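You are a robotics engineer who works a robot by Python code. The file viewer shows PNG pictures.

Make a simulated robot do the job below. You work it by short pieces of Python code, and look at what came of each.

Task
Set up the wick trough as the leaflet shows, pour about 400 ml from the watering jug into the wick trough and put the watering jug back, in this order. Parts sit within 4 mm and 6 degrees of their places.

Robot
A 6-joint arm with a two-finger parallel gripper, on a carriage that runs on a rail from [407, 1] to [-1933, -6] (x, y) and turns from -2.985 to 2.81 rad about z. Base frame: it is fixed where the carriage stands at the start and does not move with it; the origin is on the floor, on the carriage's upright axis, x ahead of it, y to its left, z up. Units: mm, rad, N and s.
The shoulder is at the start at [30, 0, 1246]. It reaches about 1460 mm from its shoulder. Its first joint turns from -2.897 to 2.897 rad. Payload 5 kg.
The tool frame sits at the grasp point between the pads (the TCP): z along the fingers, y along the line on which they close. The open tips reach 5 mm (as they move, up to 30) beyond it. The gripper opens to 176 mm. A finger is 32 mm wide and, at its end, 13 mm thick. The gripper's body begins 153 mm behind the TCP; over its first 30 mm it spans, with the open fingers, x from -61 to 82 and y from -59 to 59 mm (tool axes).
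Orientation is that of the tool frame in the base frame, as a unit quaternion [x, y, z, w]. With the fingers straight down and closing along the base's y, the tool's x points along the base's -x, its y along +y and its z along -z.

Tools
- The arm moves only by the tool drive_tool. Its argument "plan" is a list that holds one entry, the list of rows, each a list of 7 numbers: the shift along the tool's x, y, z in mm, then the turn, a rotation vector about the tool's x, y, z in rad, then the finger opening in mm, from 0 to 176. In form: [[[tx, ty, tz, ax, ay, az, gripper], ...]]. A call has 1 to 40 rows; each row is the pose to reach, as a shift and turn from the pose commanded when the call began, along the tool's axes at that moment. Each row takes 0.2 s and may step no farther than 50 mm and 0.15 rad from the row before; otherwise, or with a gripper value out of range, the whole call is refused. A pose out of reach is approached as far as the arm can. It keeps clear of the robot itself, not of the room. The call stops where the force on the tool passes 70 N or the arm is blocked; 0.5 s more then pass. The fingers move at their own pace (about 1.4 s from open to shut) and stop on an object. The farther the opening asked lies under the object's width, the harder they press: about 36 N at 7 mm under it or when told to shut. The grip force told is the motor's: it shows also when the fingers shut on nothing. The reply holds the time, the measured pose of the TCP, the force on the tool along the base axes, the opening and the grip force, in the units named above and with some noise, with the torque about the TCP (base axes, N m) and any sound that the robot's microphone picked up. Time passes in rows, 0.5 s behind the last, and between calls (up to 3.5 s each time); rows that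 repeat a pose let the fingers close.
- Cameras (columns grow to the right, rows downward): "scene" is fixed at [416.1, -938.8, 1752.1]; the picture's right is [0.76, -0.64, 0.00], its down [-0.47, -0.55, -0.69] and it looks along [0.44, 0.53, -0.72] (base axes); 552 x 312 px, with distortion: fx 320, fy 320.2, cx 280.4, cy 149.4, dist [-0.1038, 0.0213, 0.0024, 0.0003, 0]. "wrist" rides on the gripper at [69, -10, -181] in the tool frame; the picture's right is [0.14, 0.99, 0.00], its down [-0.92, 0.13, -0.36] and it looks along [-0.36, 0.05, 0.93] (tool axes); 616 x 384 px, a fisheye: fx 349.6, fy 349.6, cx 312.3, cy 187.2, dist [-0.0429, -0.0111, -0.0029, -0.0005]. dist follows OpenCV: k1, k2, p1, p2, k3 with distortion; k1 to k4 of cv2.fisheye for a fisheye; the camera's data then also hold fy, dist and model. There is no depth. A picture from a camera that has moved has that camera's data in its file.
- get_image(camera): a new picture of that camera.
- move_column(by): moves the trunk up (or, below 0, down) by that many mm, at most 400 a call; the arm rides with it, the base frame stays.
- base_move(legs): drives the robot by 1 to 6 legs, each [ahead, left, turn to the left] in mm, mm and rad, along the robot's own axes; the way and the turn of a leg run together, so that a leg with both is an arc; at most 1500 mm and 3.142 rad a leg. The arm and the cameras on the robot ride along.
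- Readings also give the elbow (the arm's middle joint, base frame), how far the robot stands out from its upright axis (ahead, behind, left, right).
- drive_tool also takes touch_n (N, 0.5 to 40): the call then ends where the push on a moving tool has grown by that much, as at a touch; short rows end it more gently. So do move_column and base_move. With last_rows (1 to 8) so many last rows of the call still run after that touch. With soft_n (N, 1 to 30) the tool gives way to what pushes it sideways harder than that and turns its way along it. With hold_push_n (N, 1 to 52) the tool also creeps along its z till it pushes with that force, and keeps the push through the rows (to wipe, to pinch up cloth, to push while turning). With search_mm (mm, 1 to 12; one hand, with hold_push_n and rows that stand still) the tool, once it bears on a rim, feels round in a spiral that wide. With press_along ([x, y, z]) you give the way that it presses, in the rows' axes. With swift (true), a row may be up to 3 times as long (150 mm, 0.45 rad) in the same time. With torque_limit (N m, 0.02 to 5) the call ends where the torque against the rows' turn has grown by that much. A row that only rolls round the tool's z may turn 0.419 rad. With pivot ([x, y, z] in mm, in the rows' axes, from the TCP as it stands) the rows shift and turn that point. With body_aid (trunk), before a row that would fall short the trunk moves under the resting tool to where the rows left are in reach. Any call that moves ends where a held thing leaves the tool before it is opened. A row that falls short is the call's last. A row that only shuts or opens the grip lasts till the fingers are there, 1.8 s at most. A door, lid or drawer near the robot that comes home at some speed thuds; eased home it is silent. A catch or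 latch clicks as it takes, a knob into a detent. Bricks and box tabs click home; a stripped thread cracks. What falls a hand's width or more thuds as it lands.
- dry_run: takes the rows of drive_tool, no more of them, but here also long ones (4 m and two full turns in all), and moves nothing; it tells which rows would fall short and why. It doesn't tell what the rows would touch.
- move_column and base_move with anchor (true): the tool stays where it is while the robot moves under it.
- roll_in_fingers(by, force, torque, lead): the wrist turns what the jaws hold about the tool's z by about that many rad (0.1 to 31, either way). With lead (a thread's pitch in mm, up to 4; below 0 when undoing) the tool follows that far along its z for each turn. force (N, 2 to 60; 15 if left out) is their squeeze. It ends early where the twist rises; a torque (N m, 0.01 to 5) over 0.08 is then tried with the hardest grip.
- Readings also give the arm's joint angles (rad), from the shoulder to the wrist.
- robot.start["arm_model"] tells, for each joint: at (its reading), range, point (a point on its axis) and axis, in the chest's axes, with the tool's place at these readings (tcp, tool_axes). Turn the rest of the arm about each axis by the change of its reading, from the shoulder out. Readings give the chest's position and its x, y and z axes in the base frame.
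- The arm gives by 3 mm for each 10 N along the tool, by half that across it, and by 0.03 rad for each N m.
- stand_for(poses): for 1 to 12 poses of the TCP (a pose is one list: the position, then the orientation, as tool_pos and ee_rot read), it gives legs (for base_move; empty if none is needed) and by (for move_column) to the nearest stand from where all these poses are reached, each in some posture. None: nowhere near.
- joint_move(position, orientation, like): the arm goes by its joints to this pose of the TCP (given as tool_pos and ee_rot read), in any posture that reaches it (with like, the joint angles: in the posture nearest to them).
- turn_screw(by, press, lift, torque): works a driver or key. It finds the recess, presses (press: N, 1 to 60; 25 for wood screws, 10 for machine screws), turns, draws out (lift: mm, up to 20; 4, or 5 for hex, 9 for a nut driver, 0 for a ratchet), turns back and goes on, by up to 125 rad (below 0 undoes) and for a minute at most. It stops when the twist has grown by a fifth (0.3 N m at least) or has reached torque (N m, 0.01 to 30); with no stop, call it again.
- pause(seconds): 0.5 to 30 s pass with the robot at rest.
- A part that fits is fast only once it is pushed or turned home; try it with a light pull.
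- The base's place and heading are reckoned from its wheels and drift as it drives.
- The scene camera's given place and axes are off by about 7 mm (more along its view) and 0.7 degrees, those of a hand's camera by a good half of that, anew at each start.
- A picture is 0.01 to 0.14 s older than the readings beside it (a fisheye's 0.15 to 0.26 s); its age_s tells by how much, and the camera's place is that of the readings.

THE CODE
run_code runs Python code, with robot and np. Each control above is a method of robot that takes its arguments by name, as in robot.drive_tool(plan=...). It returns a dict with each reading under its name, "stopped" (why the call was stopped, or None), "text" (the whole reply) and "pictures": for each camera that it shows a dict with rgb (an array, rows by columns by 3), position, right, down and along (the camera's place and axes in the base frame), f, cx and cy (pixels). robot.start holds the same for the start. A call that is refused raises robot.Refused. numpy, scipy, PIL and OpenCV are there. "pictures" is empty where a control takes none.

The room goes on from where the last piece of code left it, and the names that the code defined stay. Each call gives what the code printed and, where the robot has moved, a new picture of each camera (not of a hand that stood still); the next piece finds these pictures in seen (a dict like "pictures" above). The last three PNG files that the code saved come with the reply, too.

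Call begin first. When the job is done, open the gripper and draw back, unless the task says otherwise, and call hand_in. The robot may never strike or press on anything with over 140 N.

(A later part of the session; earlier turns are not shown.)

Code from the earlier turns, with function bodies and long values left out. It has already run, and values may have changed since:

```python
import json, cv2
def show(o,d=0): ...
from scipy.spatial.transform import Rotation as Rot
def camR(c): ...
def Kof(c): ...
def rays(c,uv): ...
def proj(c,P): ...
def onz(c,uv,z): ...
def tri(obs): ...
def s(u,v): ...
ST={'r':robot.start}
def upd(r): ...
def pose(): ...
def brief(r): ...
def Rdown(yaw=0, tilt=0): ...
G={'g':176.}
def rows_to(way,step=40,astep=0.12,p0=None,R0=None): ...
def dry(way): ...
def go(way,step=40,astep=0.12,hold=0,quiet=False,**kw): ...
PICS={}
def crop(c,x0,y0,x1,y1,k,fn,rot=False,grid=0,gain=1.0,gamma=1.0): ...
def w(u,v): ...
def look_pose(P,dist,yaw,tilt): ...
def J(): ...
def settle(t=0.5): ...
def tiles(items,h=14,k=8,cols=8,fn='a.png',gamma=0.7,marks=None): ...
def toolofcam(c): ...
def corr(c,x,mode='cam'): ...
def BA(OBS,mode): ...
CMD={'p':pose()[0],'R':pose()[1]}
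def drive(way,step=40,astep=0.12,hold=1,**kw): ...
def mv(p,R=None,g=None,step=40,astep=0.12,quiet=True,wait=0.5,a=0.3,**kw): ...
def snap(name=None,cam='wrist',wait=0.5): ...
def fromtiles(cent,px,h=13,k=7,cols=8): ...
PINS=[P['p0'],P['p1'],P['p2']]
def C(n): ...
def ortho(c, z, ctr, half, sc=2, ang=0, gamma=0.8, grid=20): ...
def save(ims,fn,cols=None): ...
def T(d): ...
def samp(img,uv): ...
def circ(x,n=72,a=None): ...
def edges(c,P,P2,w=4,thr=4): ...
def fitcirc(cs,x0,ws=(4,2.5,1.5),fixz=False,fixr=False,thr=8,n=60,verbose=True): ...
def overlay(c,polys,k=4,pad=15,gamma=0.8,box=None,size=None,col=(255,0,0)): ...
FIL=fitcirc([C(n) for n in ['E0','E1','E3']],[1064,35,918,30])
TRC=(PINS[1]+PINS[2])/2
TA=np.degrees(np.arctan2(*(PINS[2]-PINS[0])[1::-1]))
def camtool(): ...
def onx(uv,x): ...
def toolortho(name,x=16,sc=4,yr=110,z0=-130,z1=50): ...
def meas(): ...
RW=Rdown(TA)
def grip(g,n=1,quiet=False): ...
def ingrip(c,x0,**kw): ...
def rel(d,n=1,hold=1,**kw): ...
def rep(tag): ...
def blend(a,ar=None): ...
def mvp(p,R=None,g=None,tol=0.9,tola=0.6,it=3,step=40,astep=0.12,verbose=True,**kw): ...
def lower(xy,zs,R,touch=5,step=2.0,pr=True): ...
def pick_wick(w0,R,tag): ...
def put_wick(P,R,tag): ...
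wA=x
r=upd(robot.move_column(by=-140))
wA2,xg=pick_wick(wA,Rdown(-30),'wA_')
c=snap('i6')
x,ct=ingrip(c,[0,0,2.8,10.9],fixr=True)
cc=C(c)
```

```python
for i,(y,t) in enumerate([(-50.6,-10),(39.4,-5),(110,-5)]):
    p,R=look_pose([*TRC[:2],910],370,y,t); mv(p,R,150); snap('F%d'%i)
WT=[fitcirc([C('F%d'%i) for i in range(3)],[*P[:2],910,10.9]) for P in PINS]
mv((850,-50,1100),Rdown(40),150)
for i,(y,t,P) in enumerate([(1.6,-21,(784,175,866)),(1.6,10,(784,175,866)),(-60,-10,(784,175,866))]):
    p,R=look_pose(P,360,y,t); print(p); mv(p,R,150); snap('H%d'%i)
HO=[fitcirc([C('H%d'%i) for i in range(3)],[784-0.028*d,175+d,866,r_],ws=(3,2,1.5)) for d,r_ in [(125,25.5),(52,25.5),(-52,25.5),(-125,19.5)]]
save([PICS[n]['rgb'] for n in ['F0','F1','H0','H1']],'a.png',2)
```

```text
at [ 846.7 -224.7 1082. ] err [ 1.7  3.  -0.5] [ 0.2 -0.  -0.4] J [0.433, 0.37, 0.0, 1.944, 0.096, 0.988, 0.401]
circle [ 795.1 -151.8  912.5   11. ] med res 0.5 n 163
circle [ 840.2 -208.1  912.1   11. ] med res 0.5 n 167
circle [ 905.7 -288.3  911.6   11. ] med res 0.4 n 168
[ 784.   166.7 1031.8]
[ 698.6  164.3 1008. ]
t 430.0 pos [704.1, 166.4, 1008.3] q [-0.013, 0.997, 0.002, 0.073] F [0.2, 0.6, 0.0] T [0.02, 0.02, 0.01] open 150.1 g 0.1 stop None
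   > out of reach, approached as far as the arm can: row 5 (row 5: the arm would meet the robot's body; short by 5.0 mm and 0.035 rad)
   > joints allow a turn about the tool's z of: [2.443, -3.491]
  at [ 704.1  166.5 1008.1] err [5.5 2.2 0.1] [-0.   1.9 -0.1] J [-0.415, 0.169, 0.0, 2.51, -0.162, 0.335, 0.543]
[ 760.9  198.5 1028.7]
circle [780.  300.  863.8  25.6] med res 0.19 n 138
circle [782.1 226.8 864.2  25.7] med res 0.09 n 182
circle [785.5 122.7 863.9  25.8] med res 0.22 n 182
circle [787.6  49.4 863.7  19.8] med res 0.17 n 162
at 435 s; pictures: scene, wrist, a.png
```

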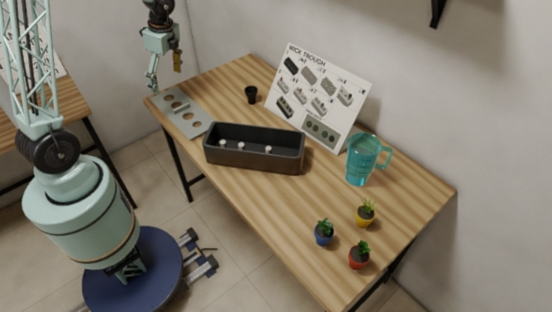

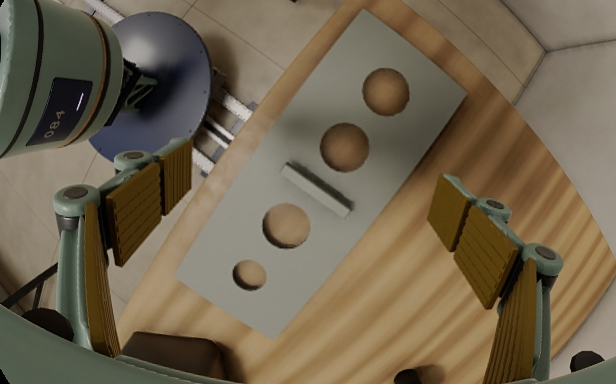

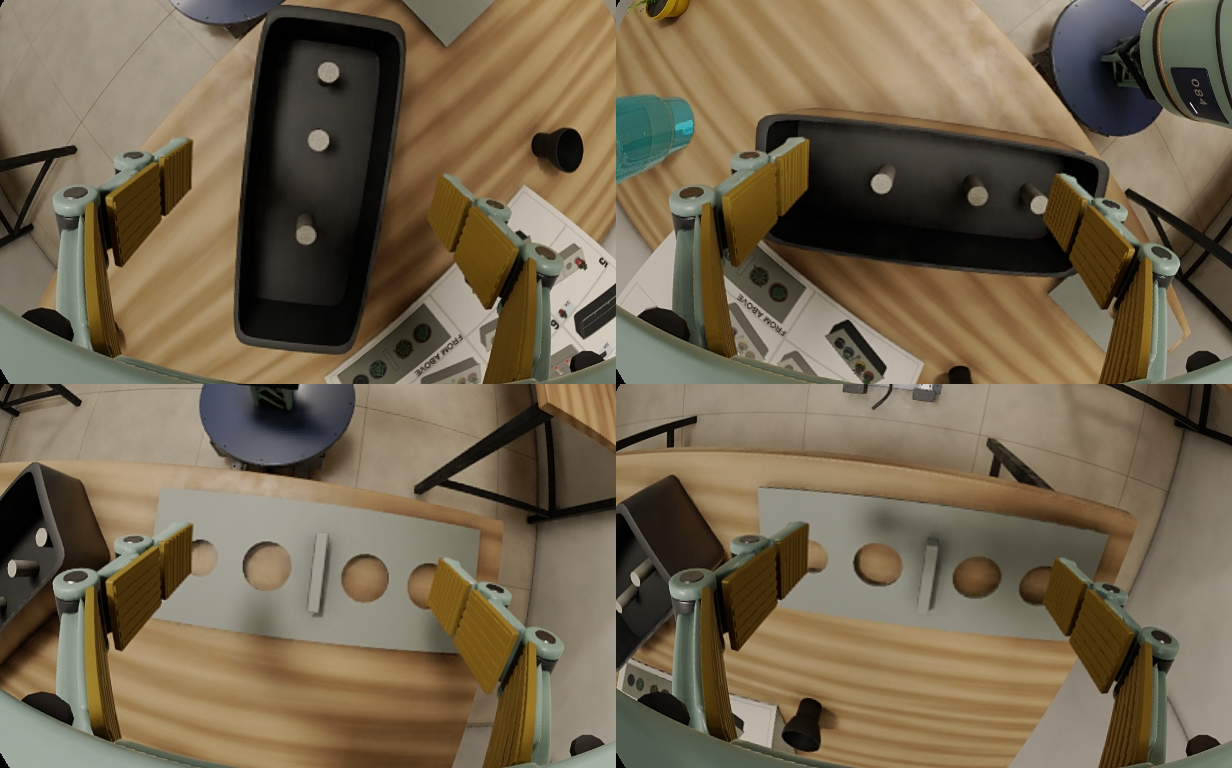

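```python
HO=np.array(HO); LIDC=(HO[0,:2]+HO[1,:2]+HO[2,:2]+HO[3,:2])/4; LA=np.degrees(np.arctan2(*(HO[3,:2]-HO[0,:2])[::-1])); print(LIDC,LA)
save([ortho(C(n),z,LIDC,(55,30),3.6,LA+90,grid=10) for z in (880,885,890) for n in ['H0','H1','H2','E3','E1']],'a.png',5)
save([ortho(C(n),948,TRC,(90,200),3,TA+90,gamma=0.5) for n in ['F0','F2']],'b.png',1)
```

```text
[783.8 174.7] -88.25360391943539
at 435 s; pictures: a.png, b.png
```

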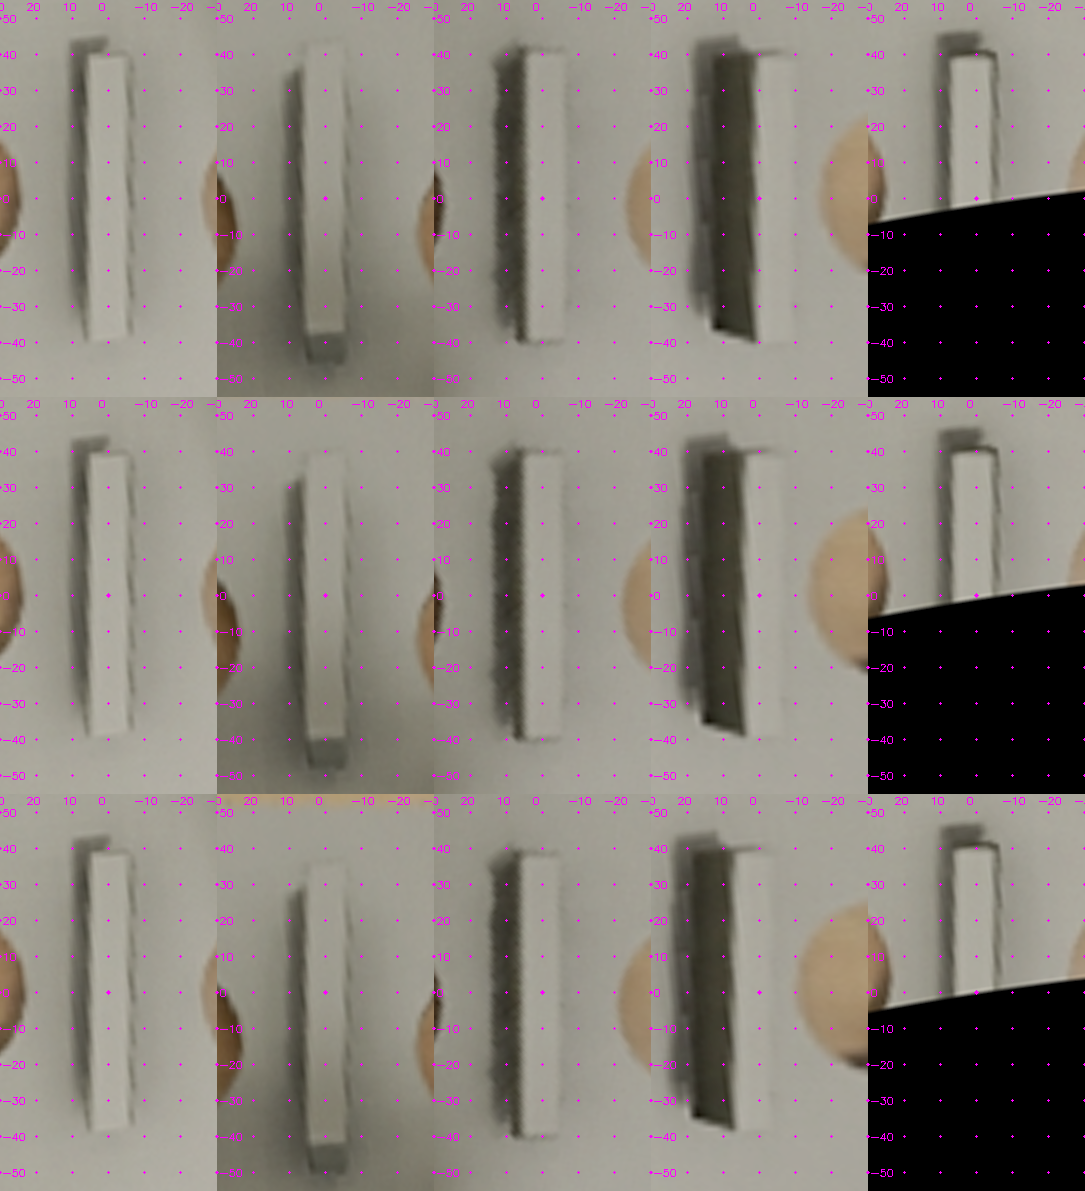

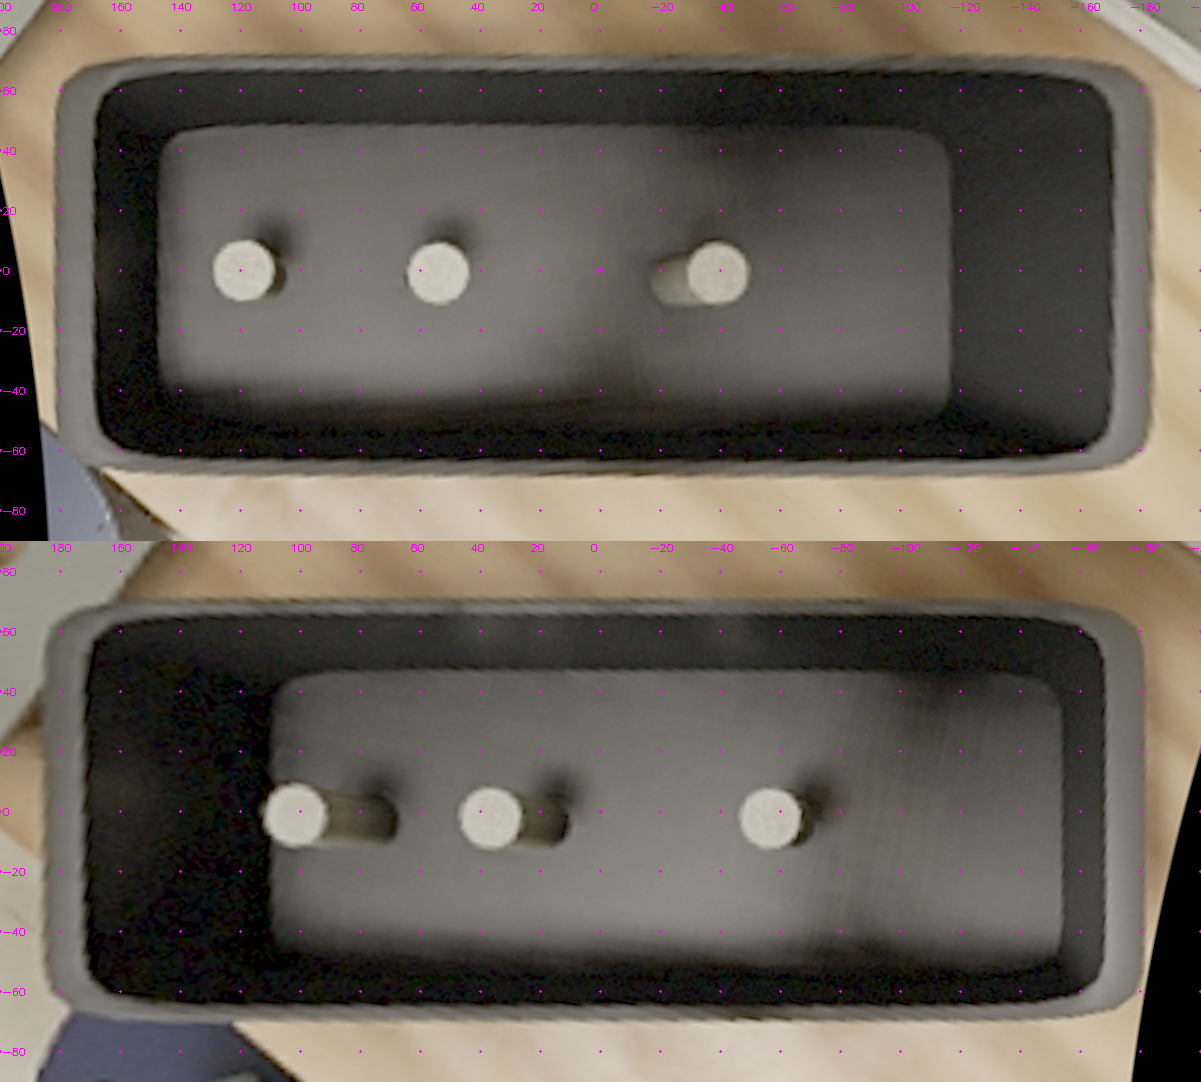

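```python
RLid=Rdown(LA+90)
mvp((*LIDC,960),RLid,50,it=2)
mv((*LIDC,925),RLid,50,step=10,a=0.7)
mvp((*LIDC,905),RLid,50,step=6,it=2)
mvp((*LIDC,897),RLid,50,step=3,it=2,touch_n=4); J()
snap('lid0')
F0=settle(3)['mean force'];print(F0)
grip(20,quiet=True); grip(3)
c=snap('lid1'); pgl=meas()[0]
mv((*LIDC,915),step=4); print(settle(3)['mean force'],ST['r']['ft_torque'])
c=snap('lid2')
save([PICS[n]['rgb'] for n in ['lid0','lid1']],'a.png')
```

```text
mvp [783.8 174.7 960. ] err [ 0.2 -1.1 -0.5] [-0.01, -0.08, -0.17] its 2
  at [781.3 178.1 924.4] err [-2.5  3.4 -0.6] [ 0.  -0.1 -0.1] J [-0.342, 0.428, 0.0, 2.34, -0.002, 0.372, 0.318]
  mvp [783.8 174.7 905. ] err [0.8 0.3 1.2] [-0.01, -0.12, -0.15] its 2
  mvp [783.8 174.7 897. ] err [-0.7  0.4  0. ] [-0.06, -0.05, 0.39] its 2
J [-0.335, 0.473, 0.0, 2.353, 0.0, 0.312, 0.302] elbow [606.5, 113.5, 1664.2] chest [256.6, 1.9, 1106.1]
[-0.06, 0.23, -0.24]
t 452.5 pos [783.8, 176.3, 897.4] q [-0.014, 1.0, 0.0, 0.001] F [1.2, -2.2, 6.0] T [-0.17, 0.33, 0.01] open 11.9 g 35.3 stop None
   > mean force: [-0.4, 0.32, 1.77]
[0.08, 0.06, -2.2] [-0.01, 0.01, -0.02]
at 458 s; pictures: scene, wrist, a.png
```

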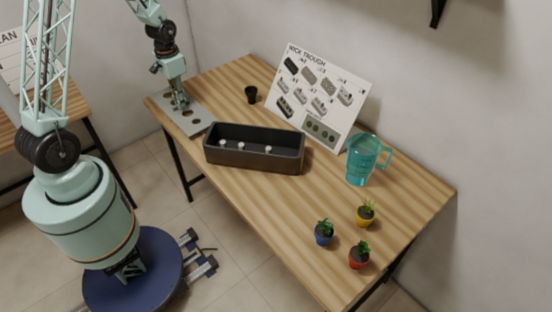

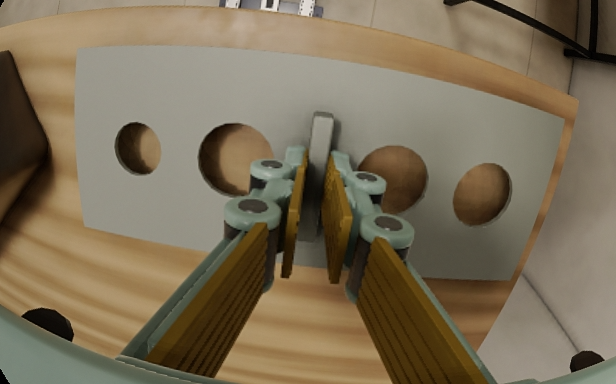

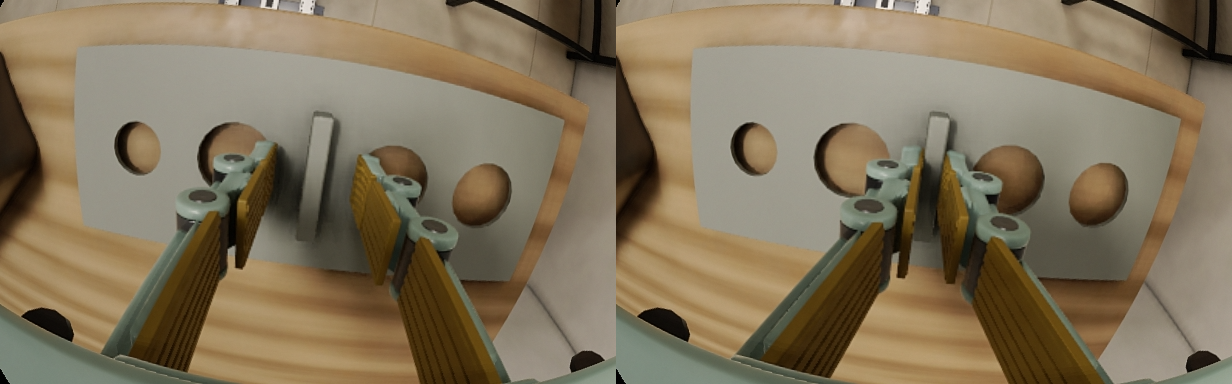

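```python
mv((*LIDC,1030),step=20)
c=snap('lid3')
xa,ct=ingrip(c,[0,125.3,33,25.7],fixr=True,ws=(3,2,1.5)); xb,_=ingrip(c,[0,-125.3,33,19.8],fixr=True,ws=(3,2,1.5)); xc_,_=ingrip(c,[0,-52,33,25.7],fixr=True,ws=(3,2,1.5))
xa,ct=ingrip(c,[0,125.3,33.3,25.7],fixz=True,ws=(3,2,1.5)); xb,_=ingrip(c,[0,-125.3,33.3,19.8],fixz=True,ws=(3,2,1.5))
RT=Rdown(TA+90)
mv((*TRC[:2],1030),RT,step=25,astep=0.06); J()
mvp((*TRC[:2],1010),RT,step=10)
c=snap('lid4')
xa,ct=ingrip(c,[0,125.3,33.3,25.7],fixz=True,ws=(3,2,1.5)); xb,_=ingrip(c,[0,-125.3,33.3,19.8],fixz=True,ws=(3,2,1.5))
save([overlay(ct,[circ(xa,36),circ(xb,36)],box=(60,20,580,300),k=2.5)],'a.png')
```

```text
circle [ -0.9 125.8  32.4  25.7] med res 0.19 n 59
circle [  -0.3 -125.4   33.5   19.8] med res 0.14 n 62
circle [ -0.4 -52.   32.6  25.7] med res 0.15 n 54
circle [ -1.2 126.4  33.3  25.8] med res 0.19 n 59
circle [  -0.3 -125.3   33.3   19.8] med res 0.14 n 62
J [0.403, 0.398, 0.0, 2.025, -0.007, 0.719, -1.086] elbow [560.7, -114.1, 1686.5] chest [256.7, 1.8, 1106.1]
  mvp [ 873.2 -248.3 1010. ] err [ 0.1 -0.2  0. ] [-0.22, 0.18, 0.12] its 3
circle [ -1.5 126.6  33.3  25.8] med res 0.12 n 57
circle [  -0.4 -125.1   33.3   19.5] med res 0.1 n 50
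at 470 s; pictures: scene, wrist, a.png
```

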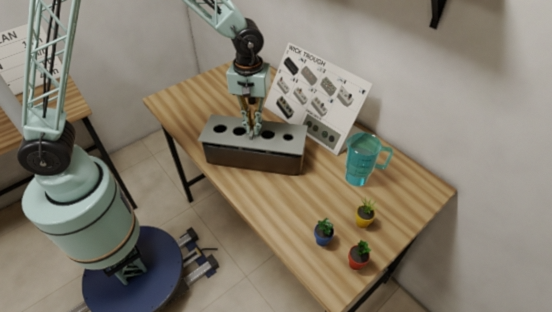

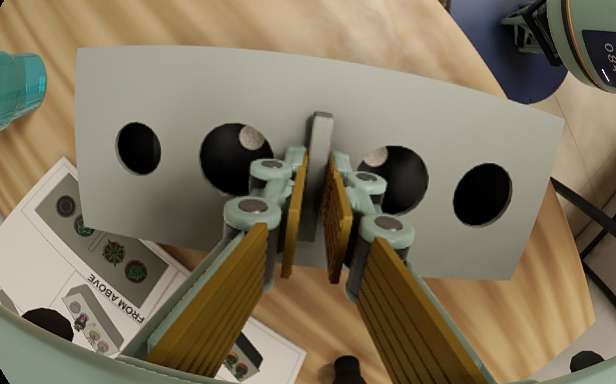

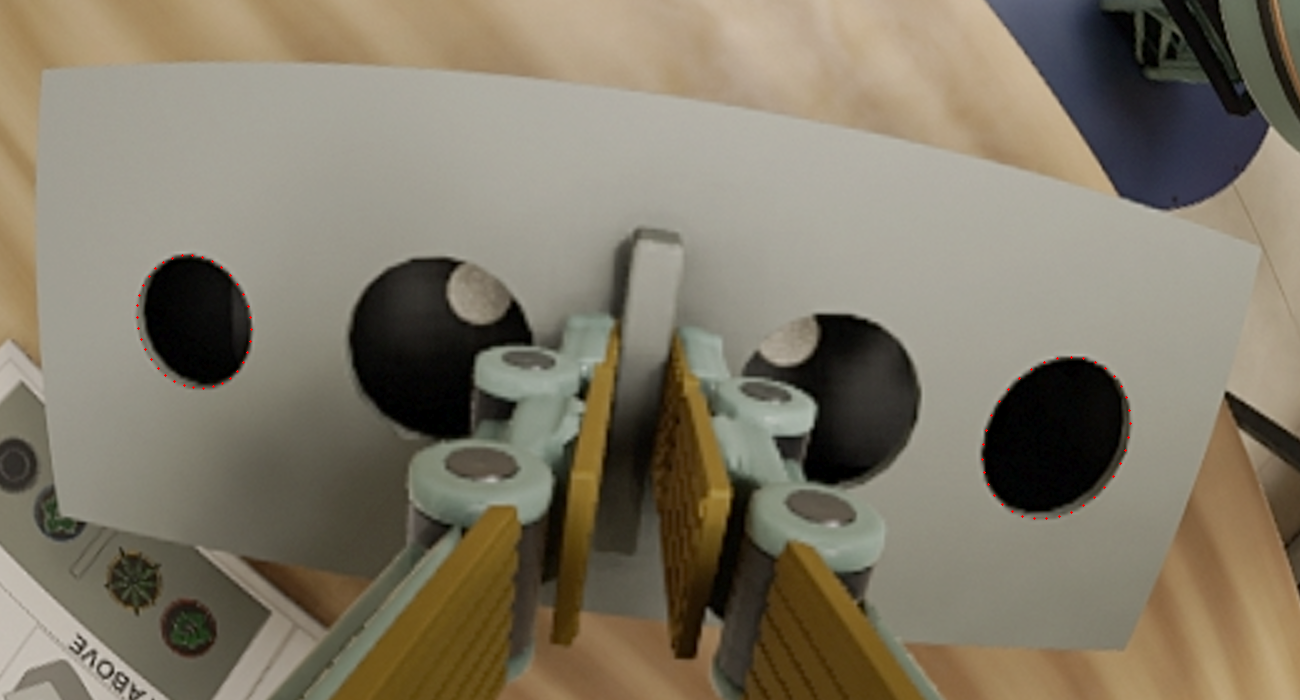

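```python
pl=np.array([*TRC[:2],0])+[0.3,0.3,0]-RT.apply([-0.7,0.3,0])
def lower(xy,zs,R,touch=5,step=2.0,pr=True,w=0):
    for z in zs:
        r=drive([((*xy,z),R,G['g'])],step=step,hold=1,touch_n=touch)
        r2=settle(1.0); pm,Rmm,c=meas()
        mf=r2.get('mean force')
        if pr: print('  z',z,'pos',pm,'F',mf,'T',r2['ft_torque'],'stop',bool(r['stopped']))
        if r['stopped']: return r
        if np.linalg.norm(np.array(mf)+[0,0,w])<1.5:
            CMD['p']=CMD['p']+0.6*(pm-CMD['p'])
    return r
mvp((*pl[:2],1002),RT,step=3,touch_n=5)
r=lower(pl[:2],[998,994,990,986,982],RT,touch=6,step=1,w=2)
c=snap('lid5')
xa,ct=ingrip(c,[0,125.3,33.3,25.7],fixr=True,ws=(3,2,1.5)); xb,_=ingrip(c,[0,-125.3,33.3,19.8],fixr=True,ws=(3,2,1.5))
```

```text
mvp [ 873.2 -248.7 1002. ] err [ 0.2 -0.1 -0.7] [0.11, -0.19, 0.12] its 3
  z 998 pos [ 872.3 -247.6  997.3] F [0.03, 0.22, -2.08] T [-0.02, 0.02, -0.01] stop False
  z 994 pos [ 874.3 -250.2  994.1] F [0.22, 0.01, -2.04] T [0.02, 0.0, 0.0] stop False
  z 990 pos [ 873.1 -248.7  989.1] F [-0.34, 0.19, -2.22] T [0.02, 0.03, 0.0] stop False
  z 986 pos [ 872.6 -247.9  986.9] F [-0.26, -0.12, -1.34] T [0.06, -0.03, 0.01] stop False
t 484.0 pos [871.7, -248.1, 987.4] q [-0.338, 0.941, -0.001, -0.002] F [0.1, -0.9, -1.7] T [0.04, -0.01, 0.01] open 11.9 g 35.4 stop stopped in row 3: the force on the tool changed by as much as was asked; the commanded pose now lies on the row's line, as far along as the tool got
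   > joints allow a turn about the tool's z of: [4.014, -1.92]
   > stopped in row 3: the force on the tool changed by as much as was asked; the commanded pose now lies on the row's line, as far along as the tool got
  z 982 pos [ 872.8 -247.9  987. ] F [0.03, -0.16, -1.64] T [-0.01, 0.02, 0.03] stop True
circle [ -1.2 125.9  32.1  25.7] med res 0.14 n 55
circle [  -1.6 -127.1   37.1   19.8] med res 0.08 n 54
at 486 s; pictures: scene, wrist
```

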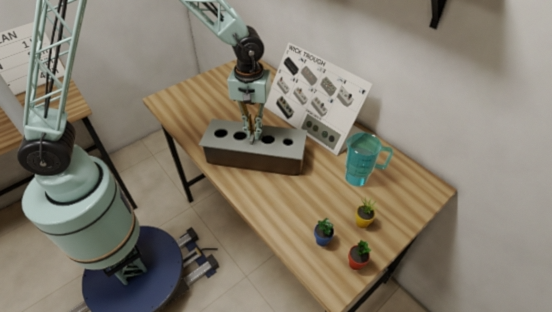

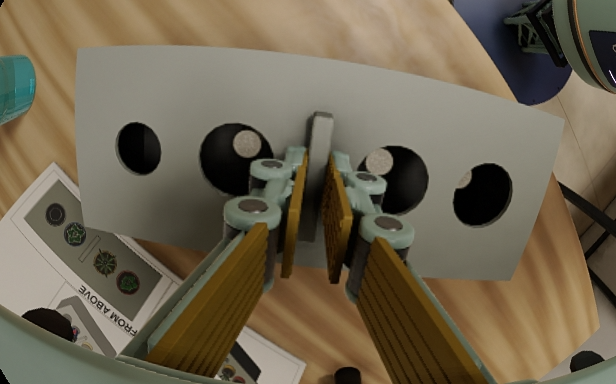

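```python
r=drive([((*CMD['p'][:2],980),RT,G['g'])],step=1,hold=1,touch_n=12); brief(settle(0.6))
grip(24,quiet=True); grip(60)
p=CMD['p'].copy(); mv((*p[:2],1050),RT,60,step=12)
for i,(y,t) in enumerate([(39.4,-5),(-50.6,-15),(110,-5)]):
    p,R=look_pose([*TRC[:2],954],370,y,t); mv(p,R,176); snap('K%d'%i)
ua=np.array([np.cos(np.radians(TA)),np.sin(np.radians(TA))])
HL=np.array([fitcirc([C('K%d'%i) for i in range(3)],[*(TRC[:2]+ua*d),954,r_],ws=(3,2,1.5)) for d,r_ in [(-125.3,25.7),(-52,25.7),(52,25.7),(125.3,19.8)]])
print(HL[:,:2]-[TRC[:2]+ua*d for d in (-125.3,-52,52,125.3)])
save([PICS[n]['rgb'] for n in ['K0','K1']],'a.png',2)
```

```text
t 487.7 pos [873.9, -249.8, 987.5] q [-0.338, 0.941, -0.001, -0.001] F [-1.8, -0.5, -0.3] T [0.16, -0.25, 0.03] open 11.9 g 35.6 stop stopped in row 6: the force on the tool changed by as much as was asked; the commanded pose now lies on the row's line, as far along as the tool got
   > joints allow a turn about the tool's z of: [4.014, -1.92]
   > stopped in row 6: the force on the tool changed by as much as was asked; the commanded pose now lies on the row's line, as far along as the tool got
t 488.8 pos [872.6, -247.7, 986.5] q [-0.334, 0.942, 0.0, 0.0] F [0.0, 0.1, -1.3] T [0.1, -0.06, -0.02] open 11.9 g 35.4 stop None
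   > mean force: [-0.15, 0.21, 0.78]
t 491.8 pos [872.6, -247.7, 986.7] q [-0.334, 0.942, 0.0, 0.0] F [-0.4, 0.1, -0.5] T [-0.03, 0.02, 0.02] open 60.2 g 0.2 stop None
   > mean force: [-0.08, -0.01, -0.04]
  at [ 839.6 -288.  1124. ] err [-1.6 -2.   1.1] [0.4 0.1 0.2] J [0.445, 0.307, 0.0, 1.932, -0.094, 0.944, -1.079]
circle [ 793.8 -148.3  952.6   25.6] med res 0.25 n 170
circle [ 839.9 -205.6  951.9   25.6] med res 0.3 n 177
circle [ 905.5 -287.2  951.7   25.5] med res 0.29 n 182
circle [ 951.5 -344.5  951.9   19.2] med res 0.35 n 182
[[ 0.1  3.1]
 [-0.3  2.5]
 [-0.7  1.2]
 [-1.3  0.6]]
at 507 s; pictures: scene, wrist, a.png
```

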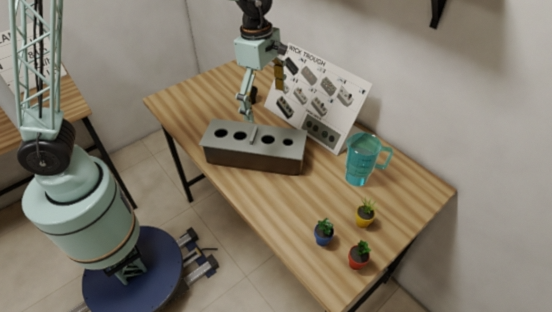

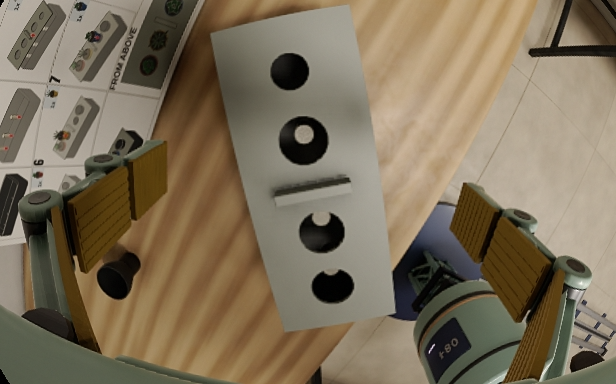

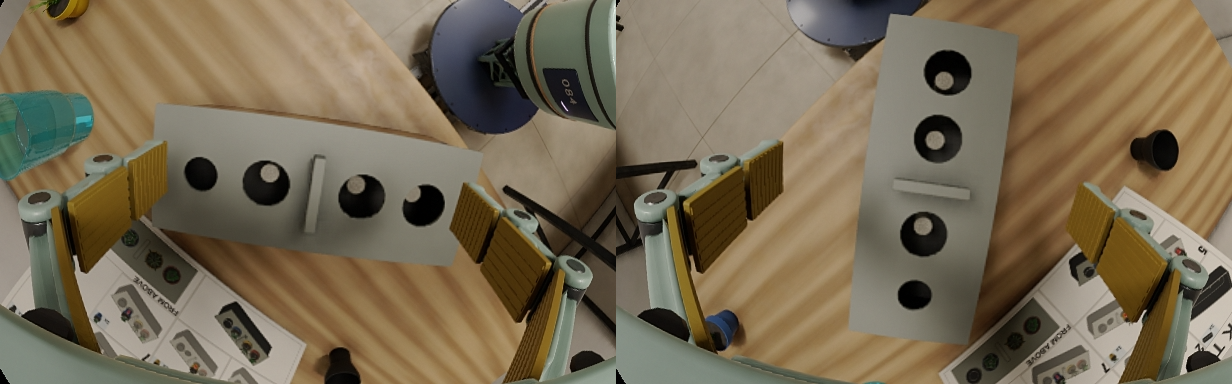

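```python
def holes_vs_wicks(ns,zl=952.5,zw=911):
    va=np.array([-ua[1],ua[0]])
    for n in ns:
        c=C(n); out=[]
        for k,d in enumerate((-125.3,-52,52)):
            h=fitcirc([c],[*HL[k,:2],zl,25.6],fixz=True,fixr=True,ws=(3,2,1.5),verbose=False)
            w_=fitcirc([c],[*PINS[k][:2],zw,11],fixz=True,fixr=True,ws=(3,2,1.5),thr=30,verbose=False)
            e=h[:2]-w_[:2]; ew=w_[:2]-PINS[k][:2]
            out.append('h-w(u,v)=(%.1f,%.1f) w-pin=(%.1f,%.1f)'%(e@ua,e@va,ew@ua,ew@va))
        print(n,out)
holes_vs_wicks(['K0','K1','K2'])
save([overlay(C(n),[circ([*PINS[k][:2],911,11],20) for k in range(3)]+[circ([*(TRC[:2]+ua*d),952.5,25.6],30) for d in (-125.3,-52,52)],size=700) for n in ['K1','K2']],'a.png')
```

```text
K0 ['h-w(u,v)=(-1.9,1.4) w-pin=(-0.7,0.9)', 'h-w(u,v)=(-1.2,1.9) w-pin=(-0.6,-0.5)', 'h-w(u,v)=(-0.2,0.9) w-pin=(-1.3,-0.5)']
K1 ['h-w(u,v)=(-1.3,0.8) w-pin=(-1.3,1.6)', 'h-w(u,v)=(-0.5,1.1) w-pin=(-1.6,0.6)', 'h-w(u,v)=(0.2,0.1) w-pin=(-2.1,0.5)']
K2 ['h-w(u,v)=(-2.9,0.7) w-pin=(0.9,-0.1)', 'h-w(u,v)=(-1.9,1.1) w-pin=(0.4,-1.0)', 'h-w(u,v)=(-1.1,0.3) w-pin=(-0.1,-1.1)']
at 507 s; pictures: a.png
```

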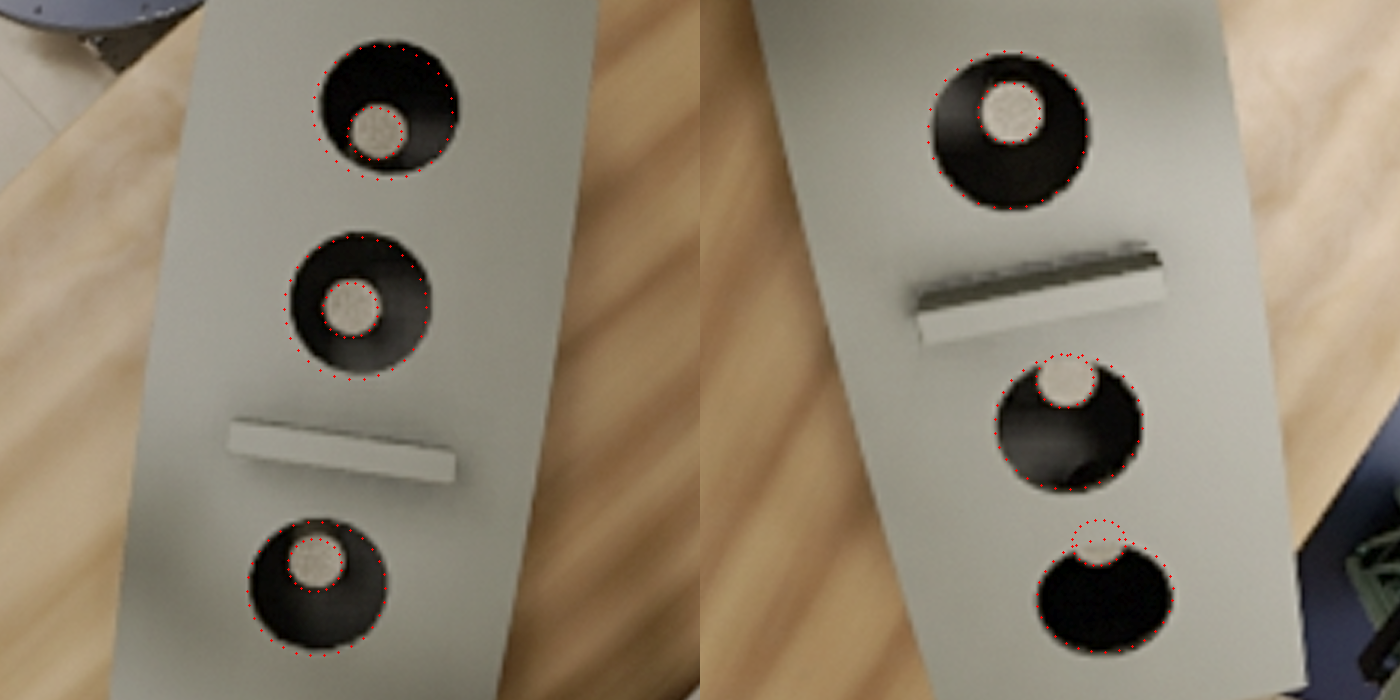

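```python
va=np.array([-ua[1],ua[0]])
LC2=HL[:,:2].mean(0); LA2=np.degrees(np.arctan2(*(HL[3,:2]-HL[0,:2])[::-1])); print(LC2,LA2)
R2=Rdown(LA2+90)
mv((*LC2,1060),R2,50)
mvp((*LC2,1020),R2,50,step=12,it=2)
mvp((*LC2,997),R2,50,step=6,it=2)
mvp((*LC2,987.5),R2,50,step=3,it=3,tol=0.8,touch_n=4)
grip(20,quiet=True); grip(3)
mv((*CMD['p'][:2],990.5),step=1,a=0.5)
def lid_off():
    c=snap('lidx'); cc=C(c); hs=[];ws_=[]
    pm=(c['tool'][0]+toolofcam(c)[0])/2; zl=pm[2]-34.3
    for k,(d,r_) in enumerate([(-125.3,25.6),(52,25.6),(125.3,19.5)]):
        hs.append(fitcirc([cc],[*(pm[:2]+ua*d),zl,r_],fixz=True,fixr=True,ws=(4,2,1.5),verbose=False)[:2])
    for k in (1,2):
        ws_.append(fitcirc([cc],[*PINS[k][:2],911,11],fixz=True,fixr=True,ws=(3,2,1.5),thr=30,verbose=False)[:2]-PINS[k][:2])
    lc=(hs[0]+hs[2])/2; la=np.degrees(np.arctan2(*(hs[2]-hs[0])[::-1])); e=lc-TRC[:2]; ew=np.mean(ws_,0)
    print('z',pm[2].round(1),'lid-TRC uv',round(e@ua,1),round(e@va,1),'wicks-pins uv',round(ew@ua,1),round(ew@va,1),'ang',round(la-TA,2),'F',ST['r']['mean force'])
    return e-0.7*ew,la-TA
e,da=lid_off()
```

```text
[ 872.7 -246.4] -51.20963306355162
  at [ 875.5 -247.5 1060.5] err [ 2.8 -1.1  0.5] [ 0.   0.  -0.1] J [0.403, 0.367, 0.0, 1.997, -0.002, 0.78, -1.075]
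  mvp [ 872.7 -246.4 1020. ] err [0.6 0.2 0.3] [-0.09, 0.02, -0.09] its 1
  mvp [ 872.7 -246.4  997. ] err [ 0.5 -0.3 -0.5] [-0.03, 0.0, -0.09] its 1
  mvp [ 872.7 -246.4  987.5] err [-0.5 -0.4  0.3] [-0.06, 0.02, -0.11] its 1
t 518.0 pos [872.3, -247.4, 988.4] q [-0.332, 0.943, 0.0, 0.0] F [2.6, -1.8, -0.2] T [-0.03, 0.01, 0.07] open 12.2 g 35.4 stop None
   > mean force: [1.71, -2.04, 0.6]
z 989.9 lid-TRC uv -1.7 1.0 wicks-pins uv -0.2 -1.1 ang -0.58 F [-0.29, -1.17, -2.82]
at 520 s; pictures: scene, wrist
```

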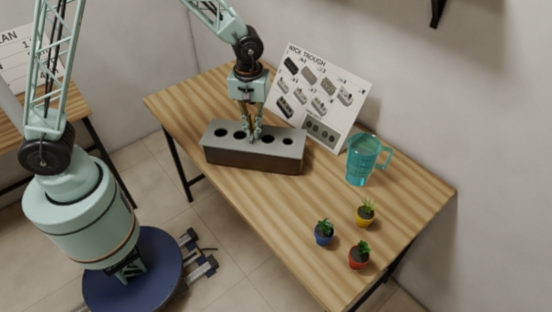

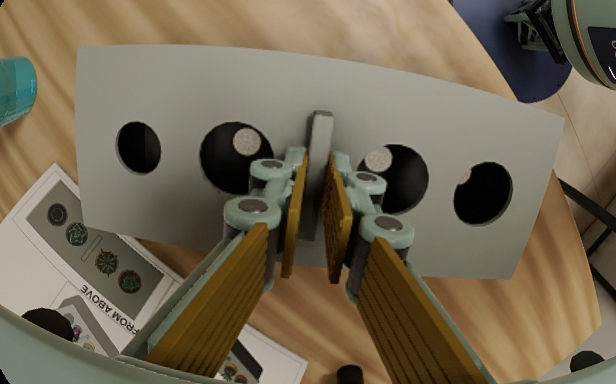

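```python
for i in range(4):
    if np.linalg.norm(e)<0.6 and abs(da)<0.25: break
    Rn=Rot.from_euler('z',-0.6*da,degrees=True)*CMD['R']
    mv((*(CMD['p'][:2]-0.8*e),CMD['p'][2]),Rn,step=1,a=0)
    e,da=lid_off()
```

```text
z 991.0 lid-TRC uv -2.8 -0.3 wicks-pins uv -1.4 -0.8 ang -0.21 F [-0.16, -0.21, -2.26]
z 989.7 lid-TRC uv -1.5 -1.0 wicks-pins uv -1.1 -1.5 ang -0.21 F [1.81, 2.02, -2.43]
z 990.0 lid-TRC uv -0.4 -0.3 wicks-pins uv -1.2 -0.7 ang -0.2 F [-0.13, 0.01, -1.94]
at 525 s; pictures: scene, wrist
```

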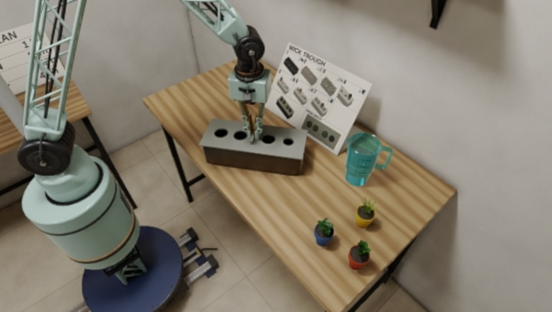

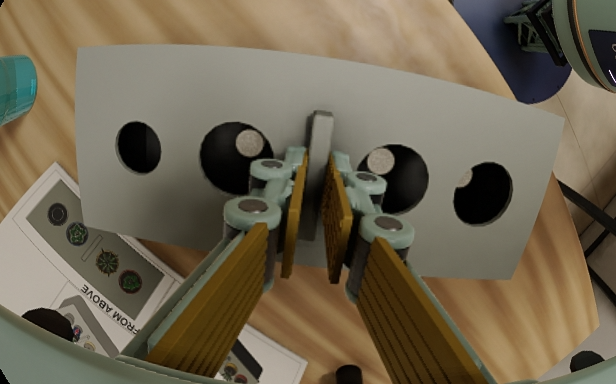

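```python
mv((*CMD['p'][:2],CMD['p'][2]-2.7),step=1,a=0); e,da=lid_off()
grip(20,quiet=True); grip(60)
p=CMD['p'].copy(); mv((*p[:2],1050),RT,60,step=12)
for i,(y,t) in enumerate([(39.4,-5),(-50.6,-15),(110,-5)]):
    p,R=look_pose([*TRC[:2],954],370,y,t); mv(p,R,176); snap('K%d'%i)
HL=np.array([fitcirc([C('K%d'%i) for i in range(3)],[*(TRC[:2]+ua*d),953,r_],ws=(3,2,1.5)) for d,r_ in [(-125.3,25.7),(-52,25.7),(52,25.7),(125.3,19.8)]])
print(HL[:,:2]-[TRC[:2]+ua*d for d in (-125.3,-52,52,125.3)])
holes_vs_wicks(['K0','K1','K2'])
```

```text
z 987.9 lid-TRC uv 1.7 -1.7 wicks-pins uv 0.7 -2.1 ang -0.08 F [0.74, 1.28, -1.74]
t 529.2 pos [873.4, -251.4, 988.6] q [-0.338, 0.941, 0.0, 0.001] F [-0.1, -0.5, 0.0] T [0.02, 0.0, -0.04] open 60.5 g 0.0 stop None
   > mean force: [-0.15, 0.15, 0.16]
  at [ 872.  -250.7 1047.9] err [-1.5 -0.5 -2.1] [ 0.  -0.1  0.1] J [0.41, 0.375, 0.0, 2.012, 0.003, 0.754, -1.098]
circle [ 793.4 -152.4  951.4   25.6] med res 0.15 n 178
circle [ 840.1 -209.6  952.    25.6] med res 0.18 n 181
circle [ 906.4 -290.7  951.1   25.5] med res 0.18 n 182
circle [ 952.8 -347.7  951.3   19.3] med res 0.21 n 182
[[-0.2 -1. ]
 [-0.1 -1.5]
 [ 0.1 -2.2]
 [ 0.  -2.7]]
K0 ['h-w(u,v)=(0.1,-0.6) w-pin=(0.7,-0.2)', 'h-w(u,v)=(1.0,0.2) w-pin=(0.2,-1.2)', 'h-w(u,v)=(1.7,0.3) w-pin=(-0.3,-1.7)']
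K1 ['h-w(u,v)=(0.6,-1.3) w-pin=(-0.0,0.5)', 'h-w(u,v)=(1.5,-0.5) w-pin=(-0.4,-0.6)', 'h-w(u,v)=(2.1,-0.4) w-pin=(-0.8,-1.1)']
K2 ['h-w(u,v)=(-0.9,-1.2) w-pin=(2.3,0.1)', 'h-w(u,v)=(0.1,-0.4) w-pin=(1.6,-0.7)', 'h-w(u,v)=(0.8,-0.4) w-pin=(1.2,-1.1)']
at 545 s; pictures: scene, wrist
```

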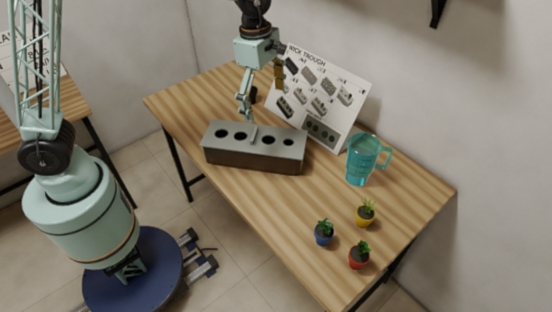

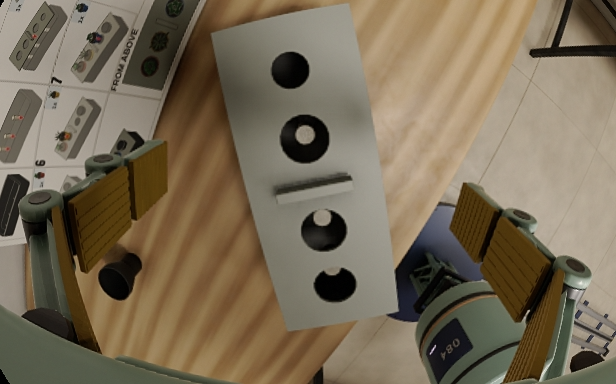

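```python
mv((900,0,1100),Rdown(20),120)
p,R=look_pose([*FIL[:2],890],330,-30,30); print(p); mv(p,R,120); J(); snap('M0')
p,R=look_pose([*FIL[:2],900],300,-90,0); print(p); mv(p+[0,0,20],R,120); J(); snap('M1')
FIL=fitcirc([C(n) for n in ['M0','M1','E0']],[*FIL[:3],29.5],ws=(2,1.5))
def sideortho(c,ctr,z0,z1,hw,sc=4,gamma=0.6,grid=10):
    d=np.array(ctr[:2])-c['position'][:2]; d/=np.linalg.norm(d); v=np.array([d[1],-d[0]])
    ys=np.arange(-hw,hw+1e-6,1/sc);zs=np.arange(z1,z0-1e-6,-1/sc)
    Z,Y=np.meshgrid(zs,ys,indexing='ij')
    uv=proj(c,np.c_[ctr[0]+Y.ravel()*v[0],ctr[1]+Y.ravel()*v[1],Z.ravel()]).astype(np.float32).reshape(*Z.shape,2)
    im=cv2.remap(c['rgb'],uv[...,0],uv[...,1],cv2.INTER_CUBIC); im=np.clip((im/255.)**gamma*255,0,255).astype(np.uint8)
    for z in range(z0,z1+1,grid):
        cv2.putText(im,str(z),(2,int((z1-z)*sc)+4),0,0.35,(255,0,255),1)
        for y in range(-int(hw//grid)*grid,hw+1,grid): cv2.circle(im,(int((y+hw)*sc),int((z1-z)*sc)),1 if y else 2,(255,0,255),-1)
    return im
save([sideortho(C(n),FIL,820,970,50,sc=5) for n in ['M0','wL8']],'a.png')
```

```text
[968.4  81.1 975.3]
J [-0.293, 0.445, 0.0, 2.26, -1.424, 0.375, 2.157] elbow [590.5, 94.1, 1669.3] chest [256.7, 1.9, 1106.1]
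[1058.1   72.3  998.8]
J [-0.089, 0.569, 0.0, 1.721, 0.003, 0.85, 1.663] elbow [672.8, 36.9, 1630.0] chest [256.7, 1.9, 1106.1]
circle [1063.8   34.1  925.7   29.2] med res 0.39 n 131
at 556 s; pictures: scene, wrist, a.png
```

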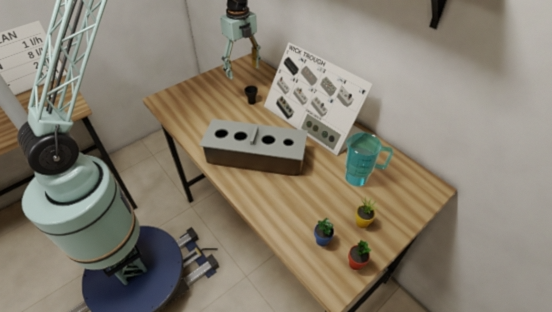

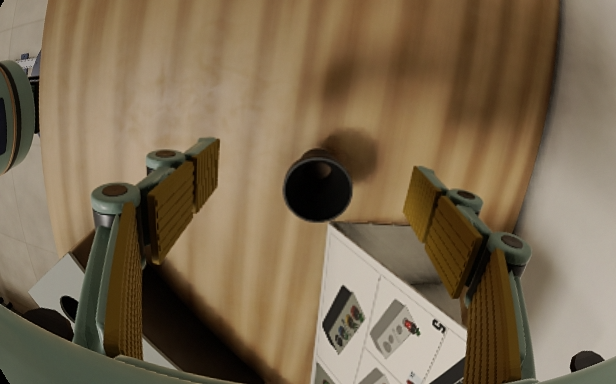

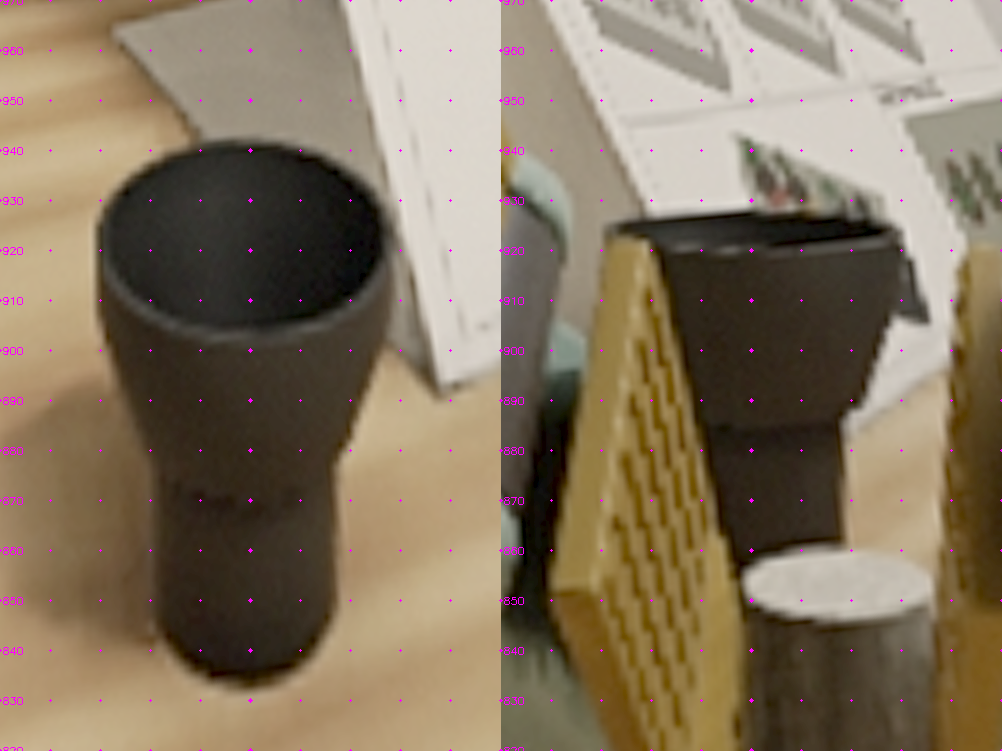

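```python
RF=Rdown(-90)
mvp((*FIL[:2],990),RF,100,step=15,it=2)
c=C(snap('M2')); x=fitcirc([c],[*FIL[:2],925,29.5],fixz=True,ws=(2,1.5))
fx=(x[:2]+FIL[:2])/2
mv((*fx,960),RF,100,step=10,a=0.7)
mvp((*fx,932),RF,100,step=8)
c=snap('M3'); x,ct=ingrip(c,[0,0,7,29.7],fixz=True,ws=(3,2,1.5))
grip(70,quiet=True); grip(54)
c=snap('M4'); x,ct=ingrip(c,[0,0,7,29.7],fixz=True,ws=(3,2,1.5))
mv((*fx,960),step=8)
c=snap('M5'); x,ct=ingrip(c,[0,0,7,29.7],fixz=True,ws=(3,2,1.5)); brief(settle(2))
save([overlay(ct,[circ(x,36),circ([x[0],x[1],x[2]+75,18],24)],box=(230,90,400,270),k=5,gamma=0.5)],'a.png')
```

```text
mvp [1063.8   34.1  990. ] err [0.4 0.3 0.7] [0.2, 0.03, -0.09] its 2
circle [1064.9   35.3  925.    29.8] med res 0.15 n 53
  mvp [1064.3   34.7  932. ] err [1.  0.1 1. ] [0.17, -0.0, -0.1] its 3
circle [-0.2 -0.4  7.  29.7] med res 0.12 n 60
t 568.6 pos [1065.8, 35.6, 933.0] q [0.708, 0.706, -0.003, 0.0] F [-0.4, -0.5, 0.2] T [0.02, 0.01, -0.02] open 59.0 g 20.4 stop None
   > mean force: [-0.25, 0.22, -0.06]
circle [ 0.1  0.1  7.  29.7] med res 0.13 n 57
circle [ 0.1  0.1  7.  29.7] med res 0.17 n 56
t 573.3 pos [1064.7, 35.4, 960.9] q [0.708, 0.706, -0.003, 0.0] F [0.0, 0.6, -0.3] T [-0.02, 0.0, 0.0] open 59.0 g 20.6 stop None
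   > mean force: [-0.07, -0.25, -0.1]
at 573 s; pictures: scene, wrist, a.png
```

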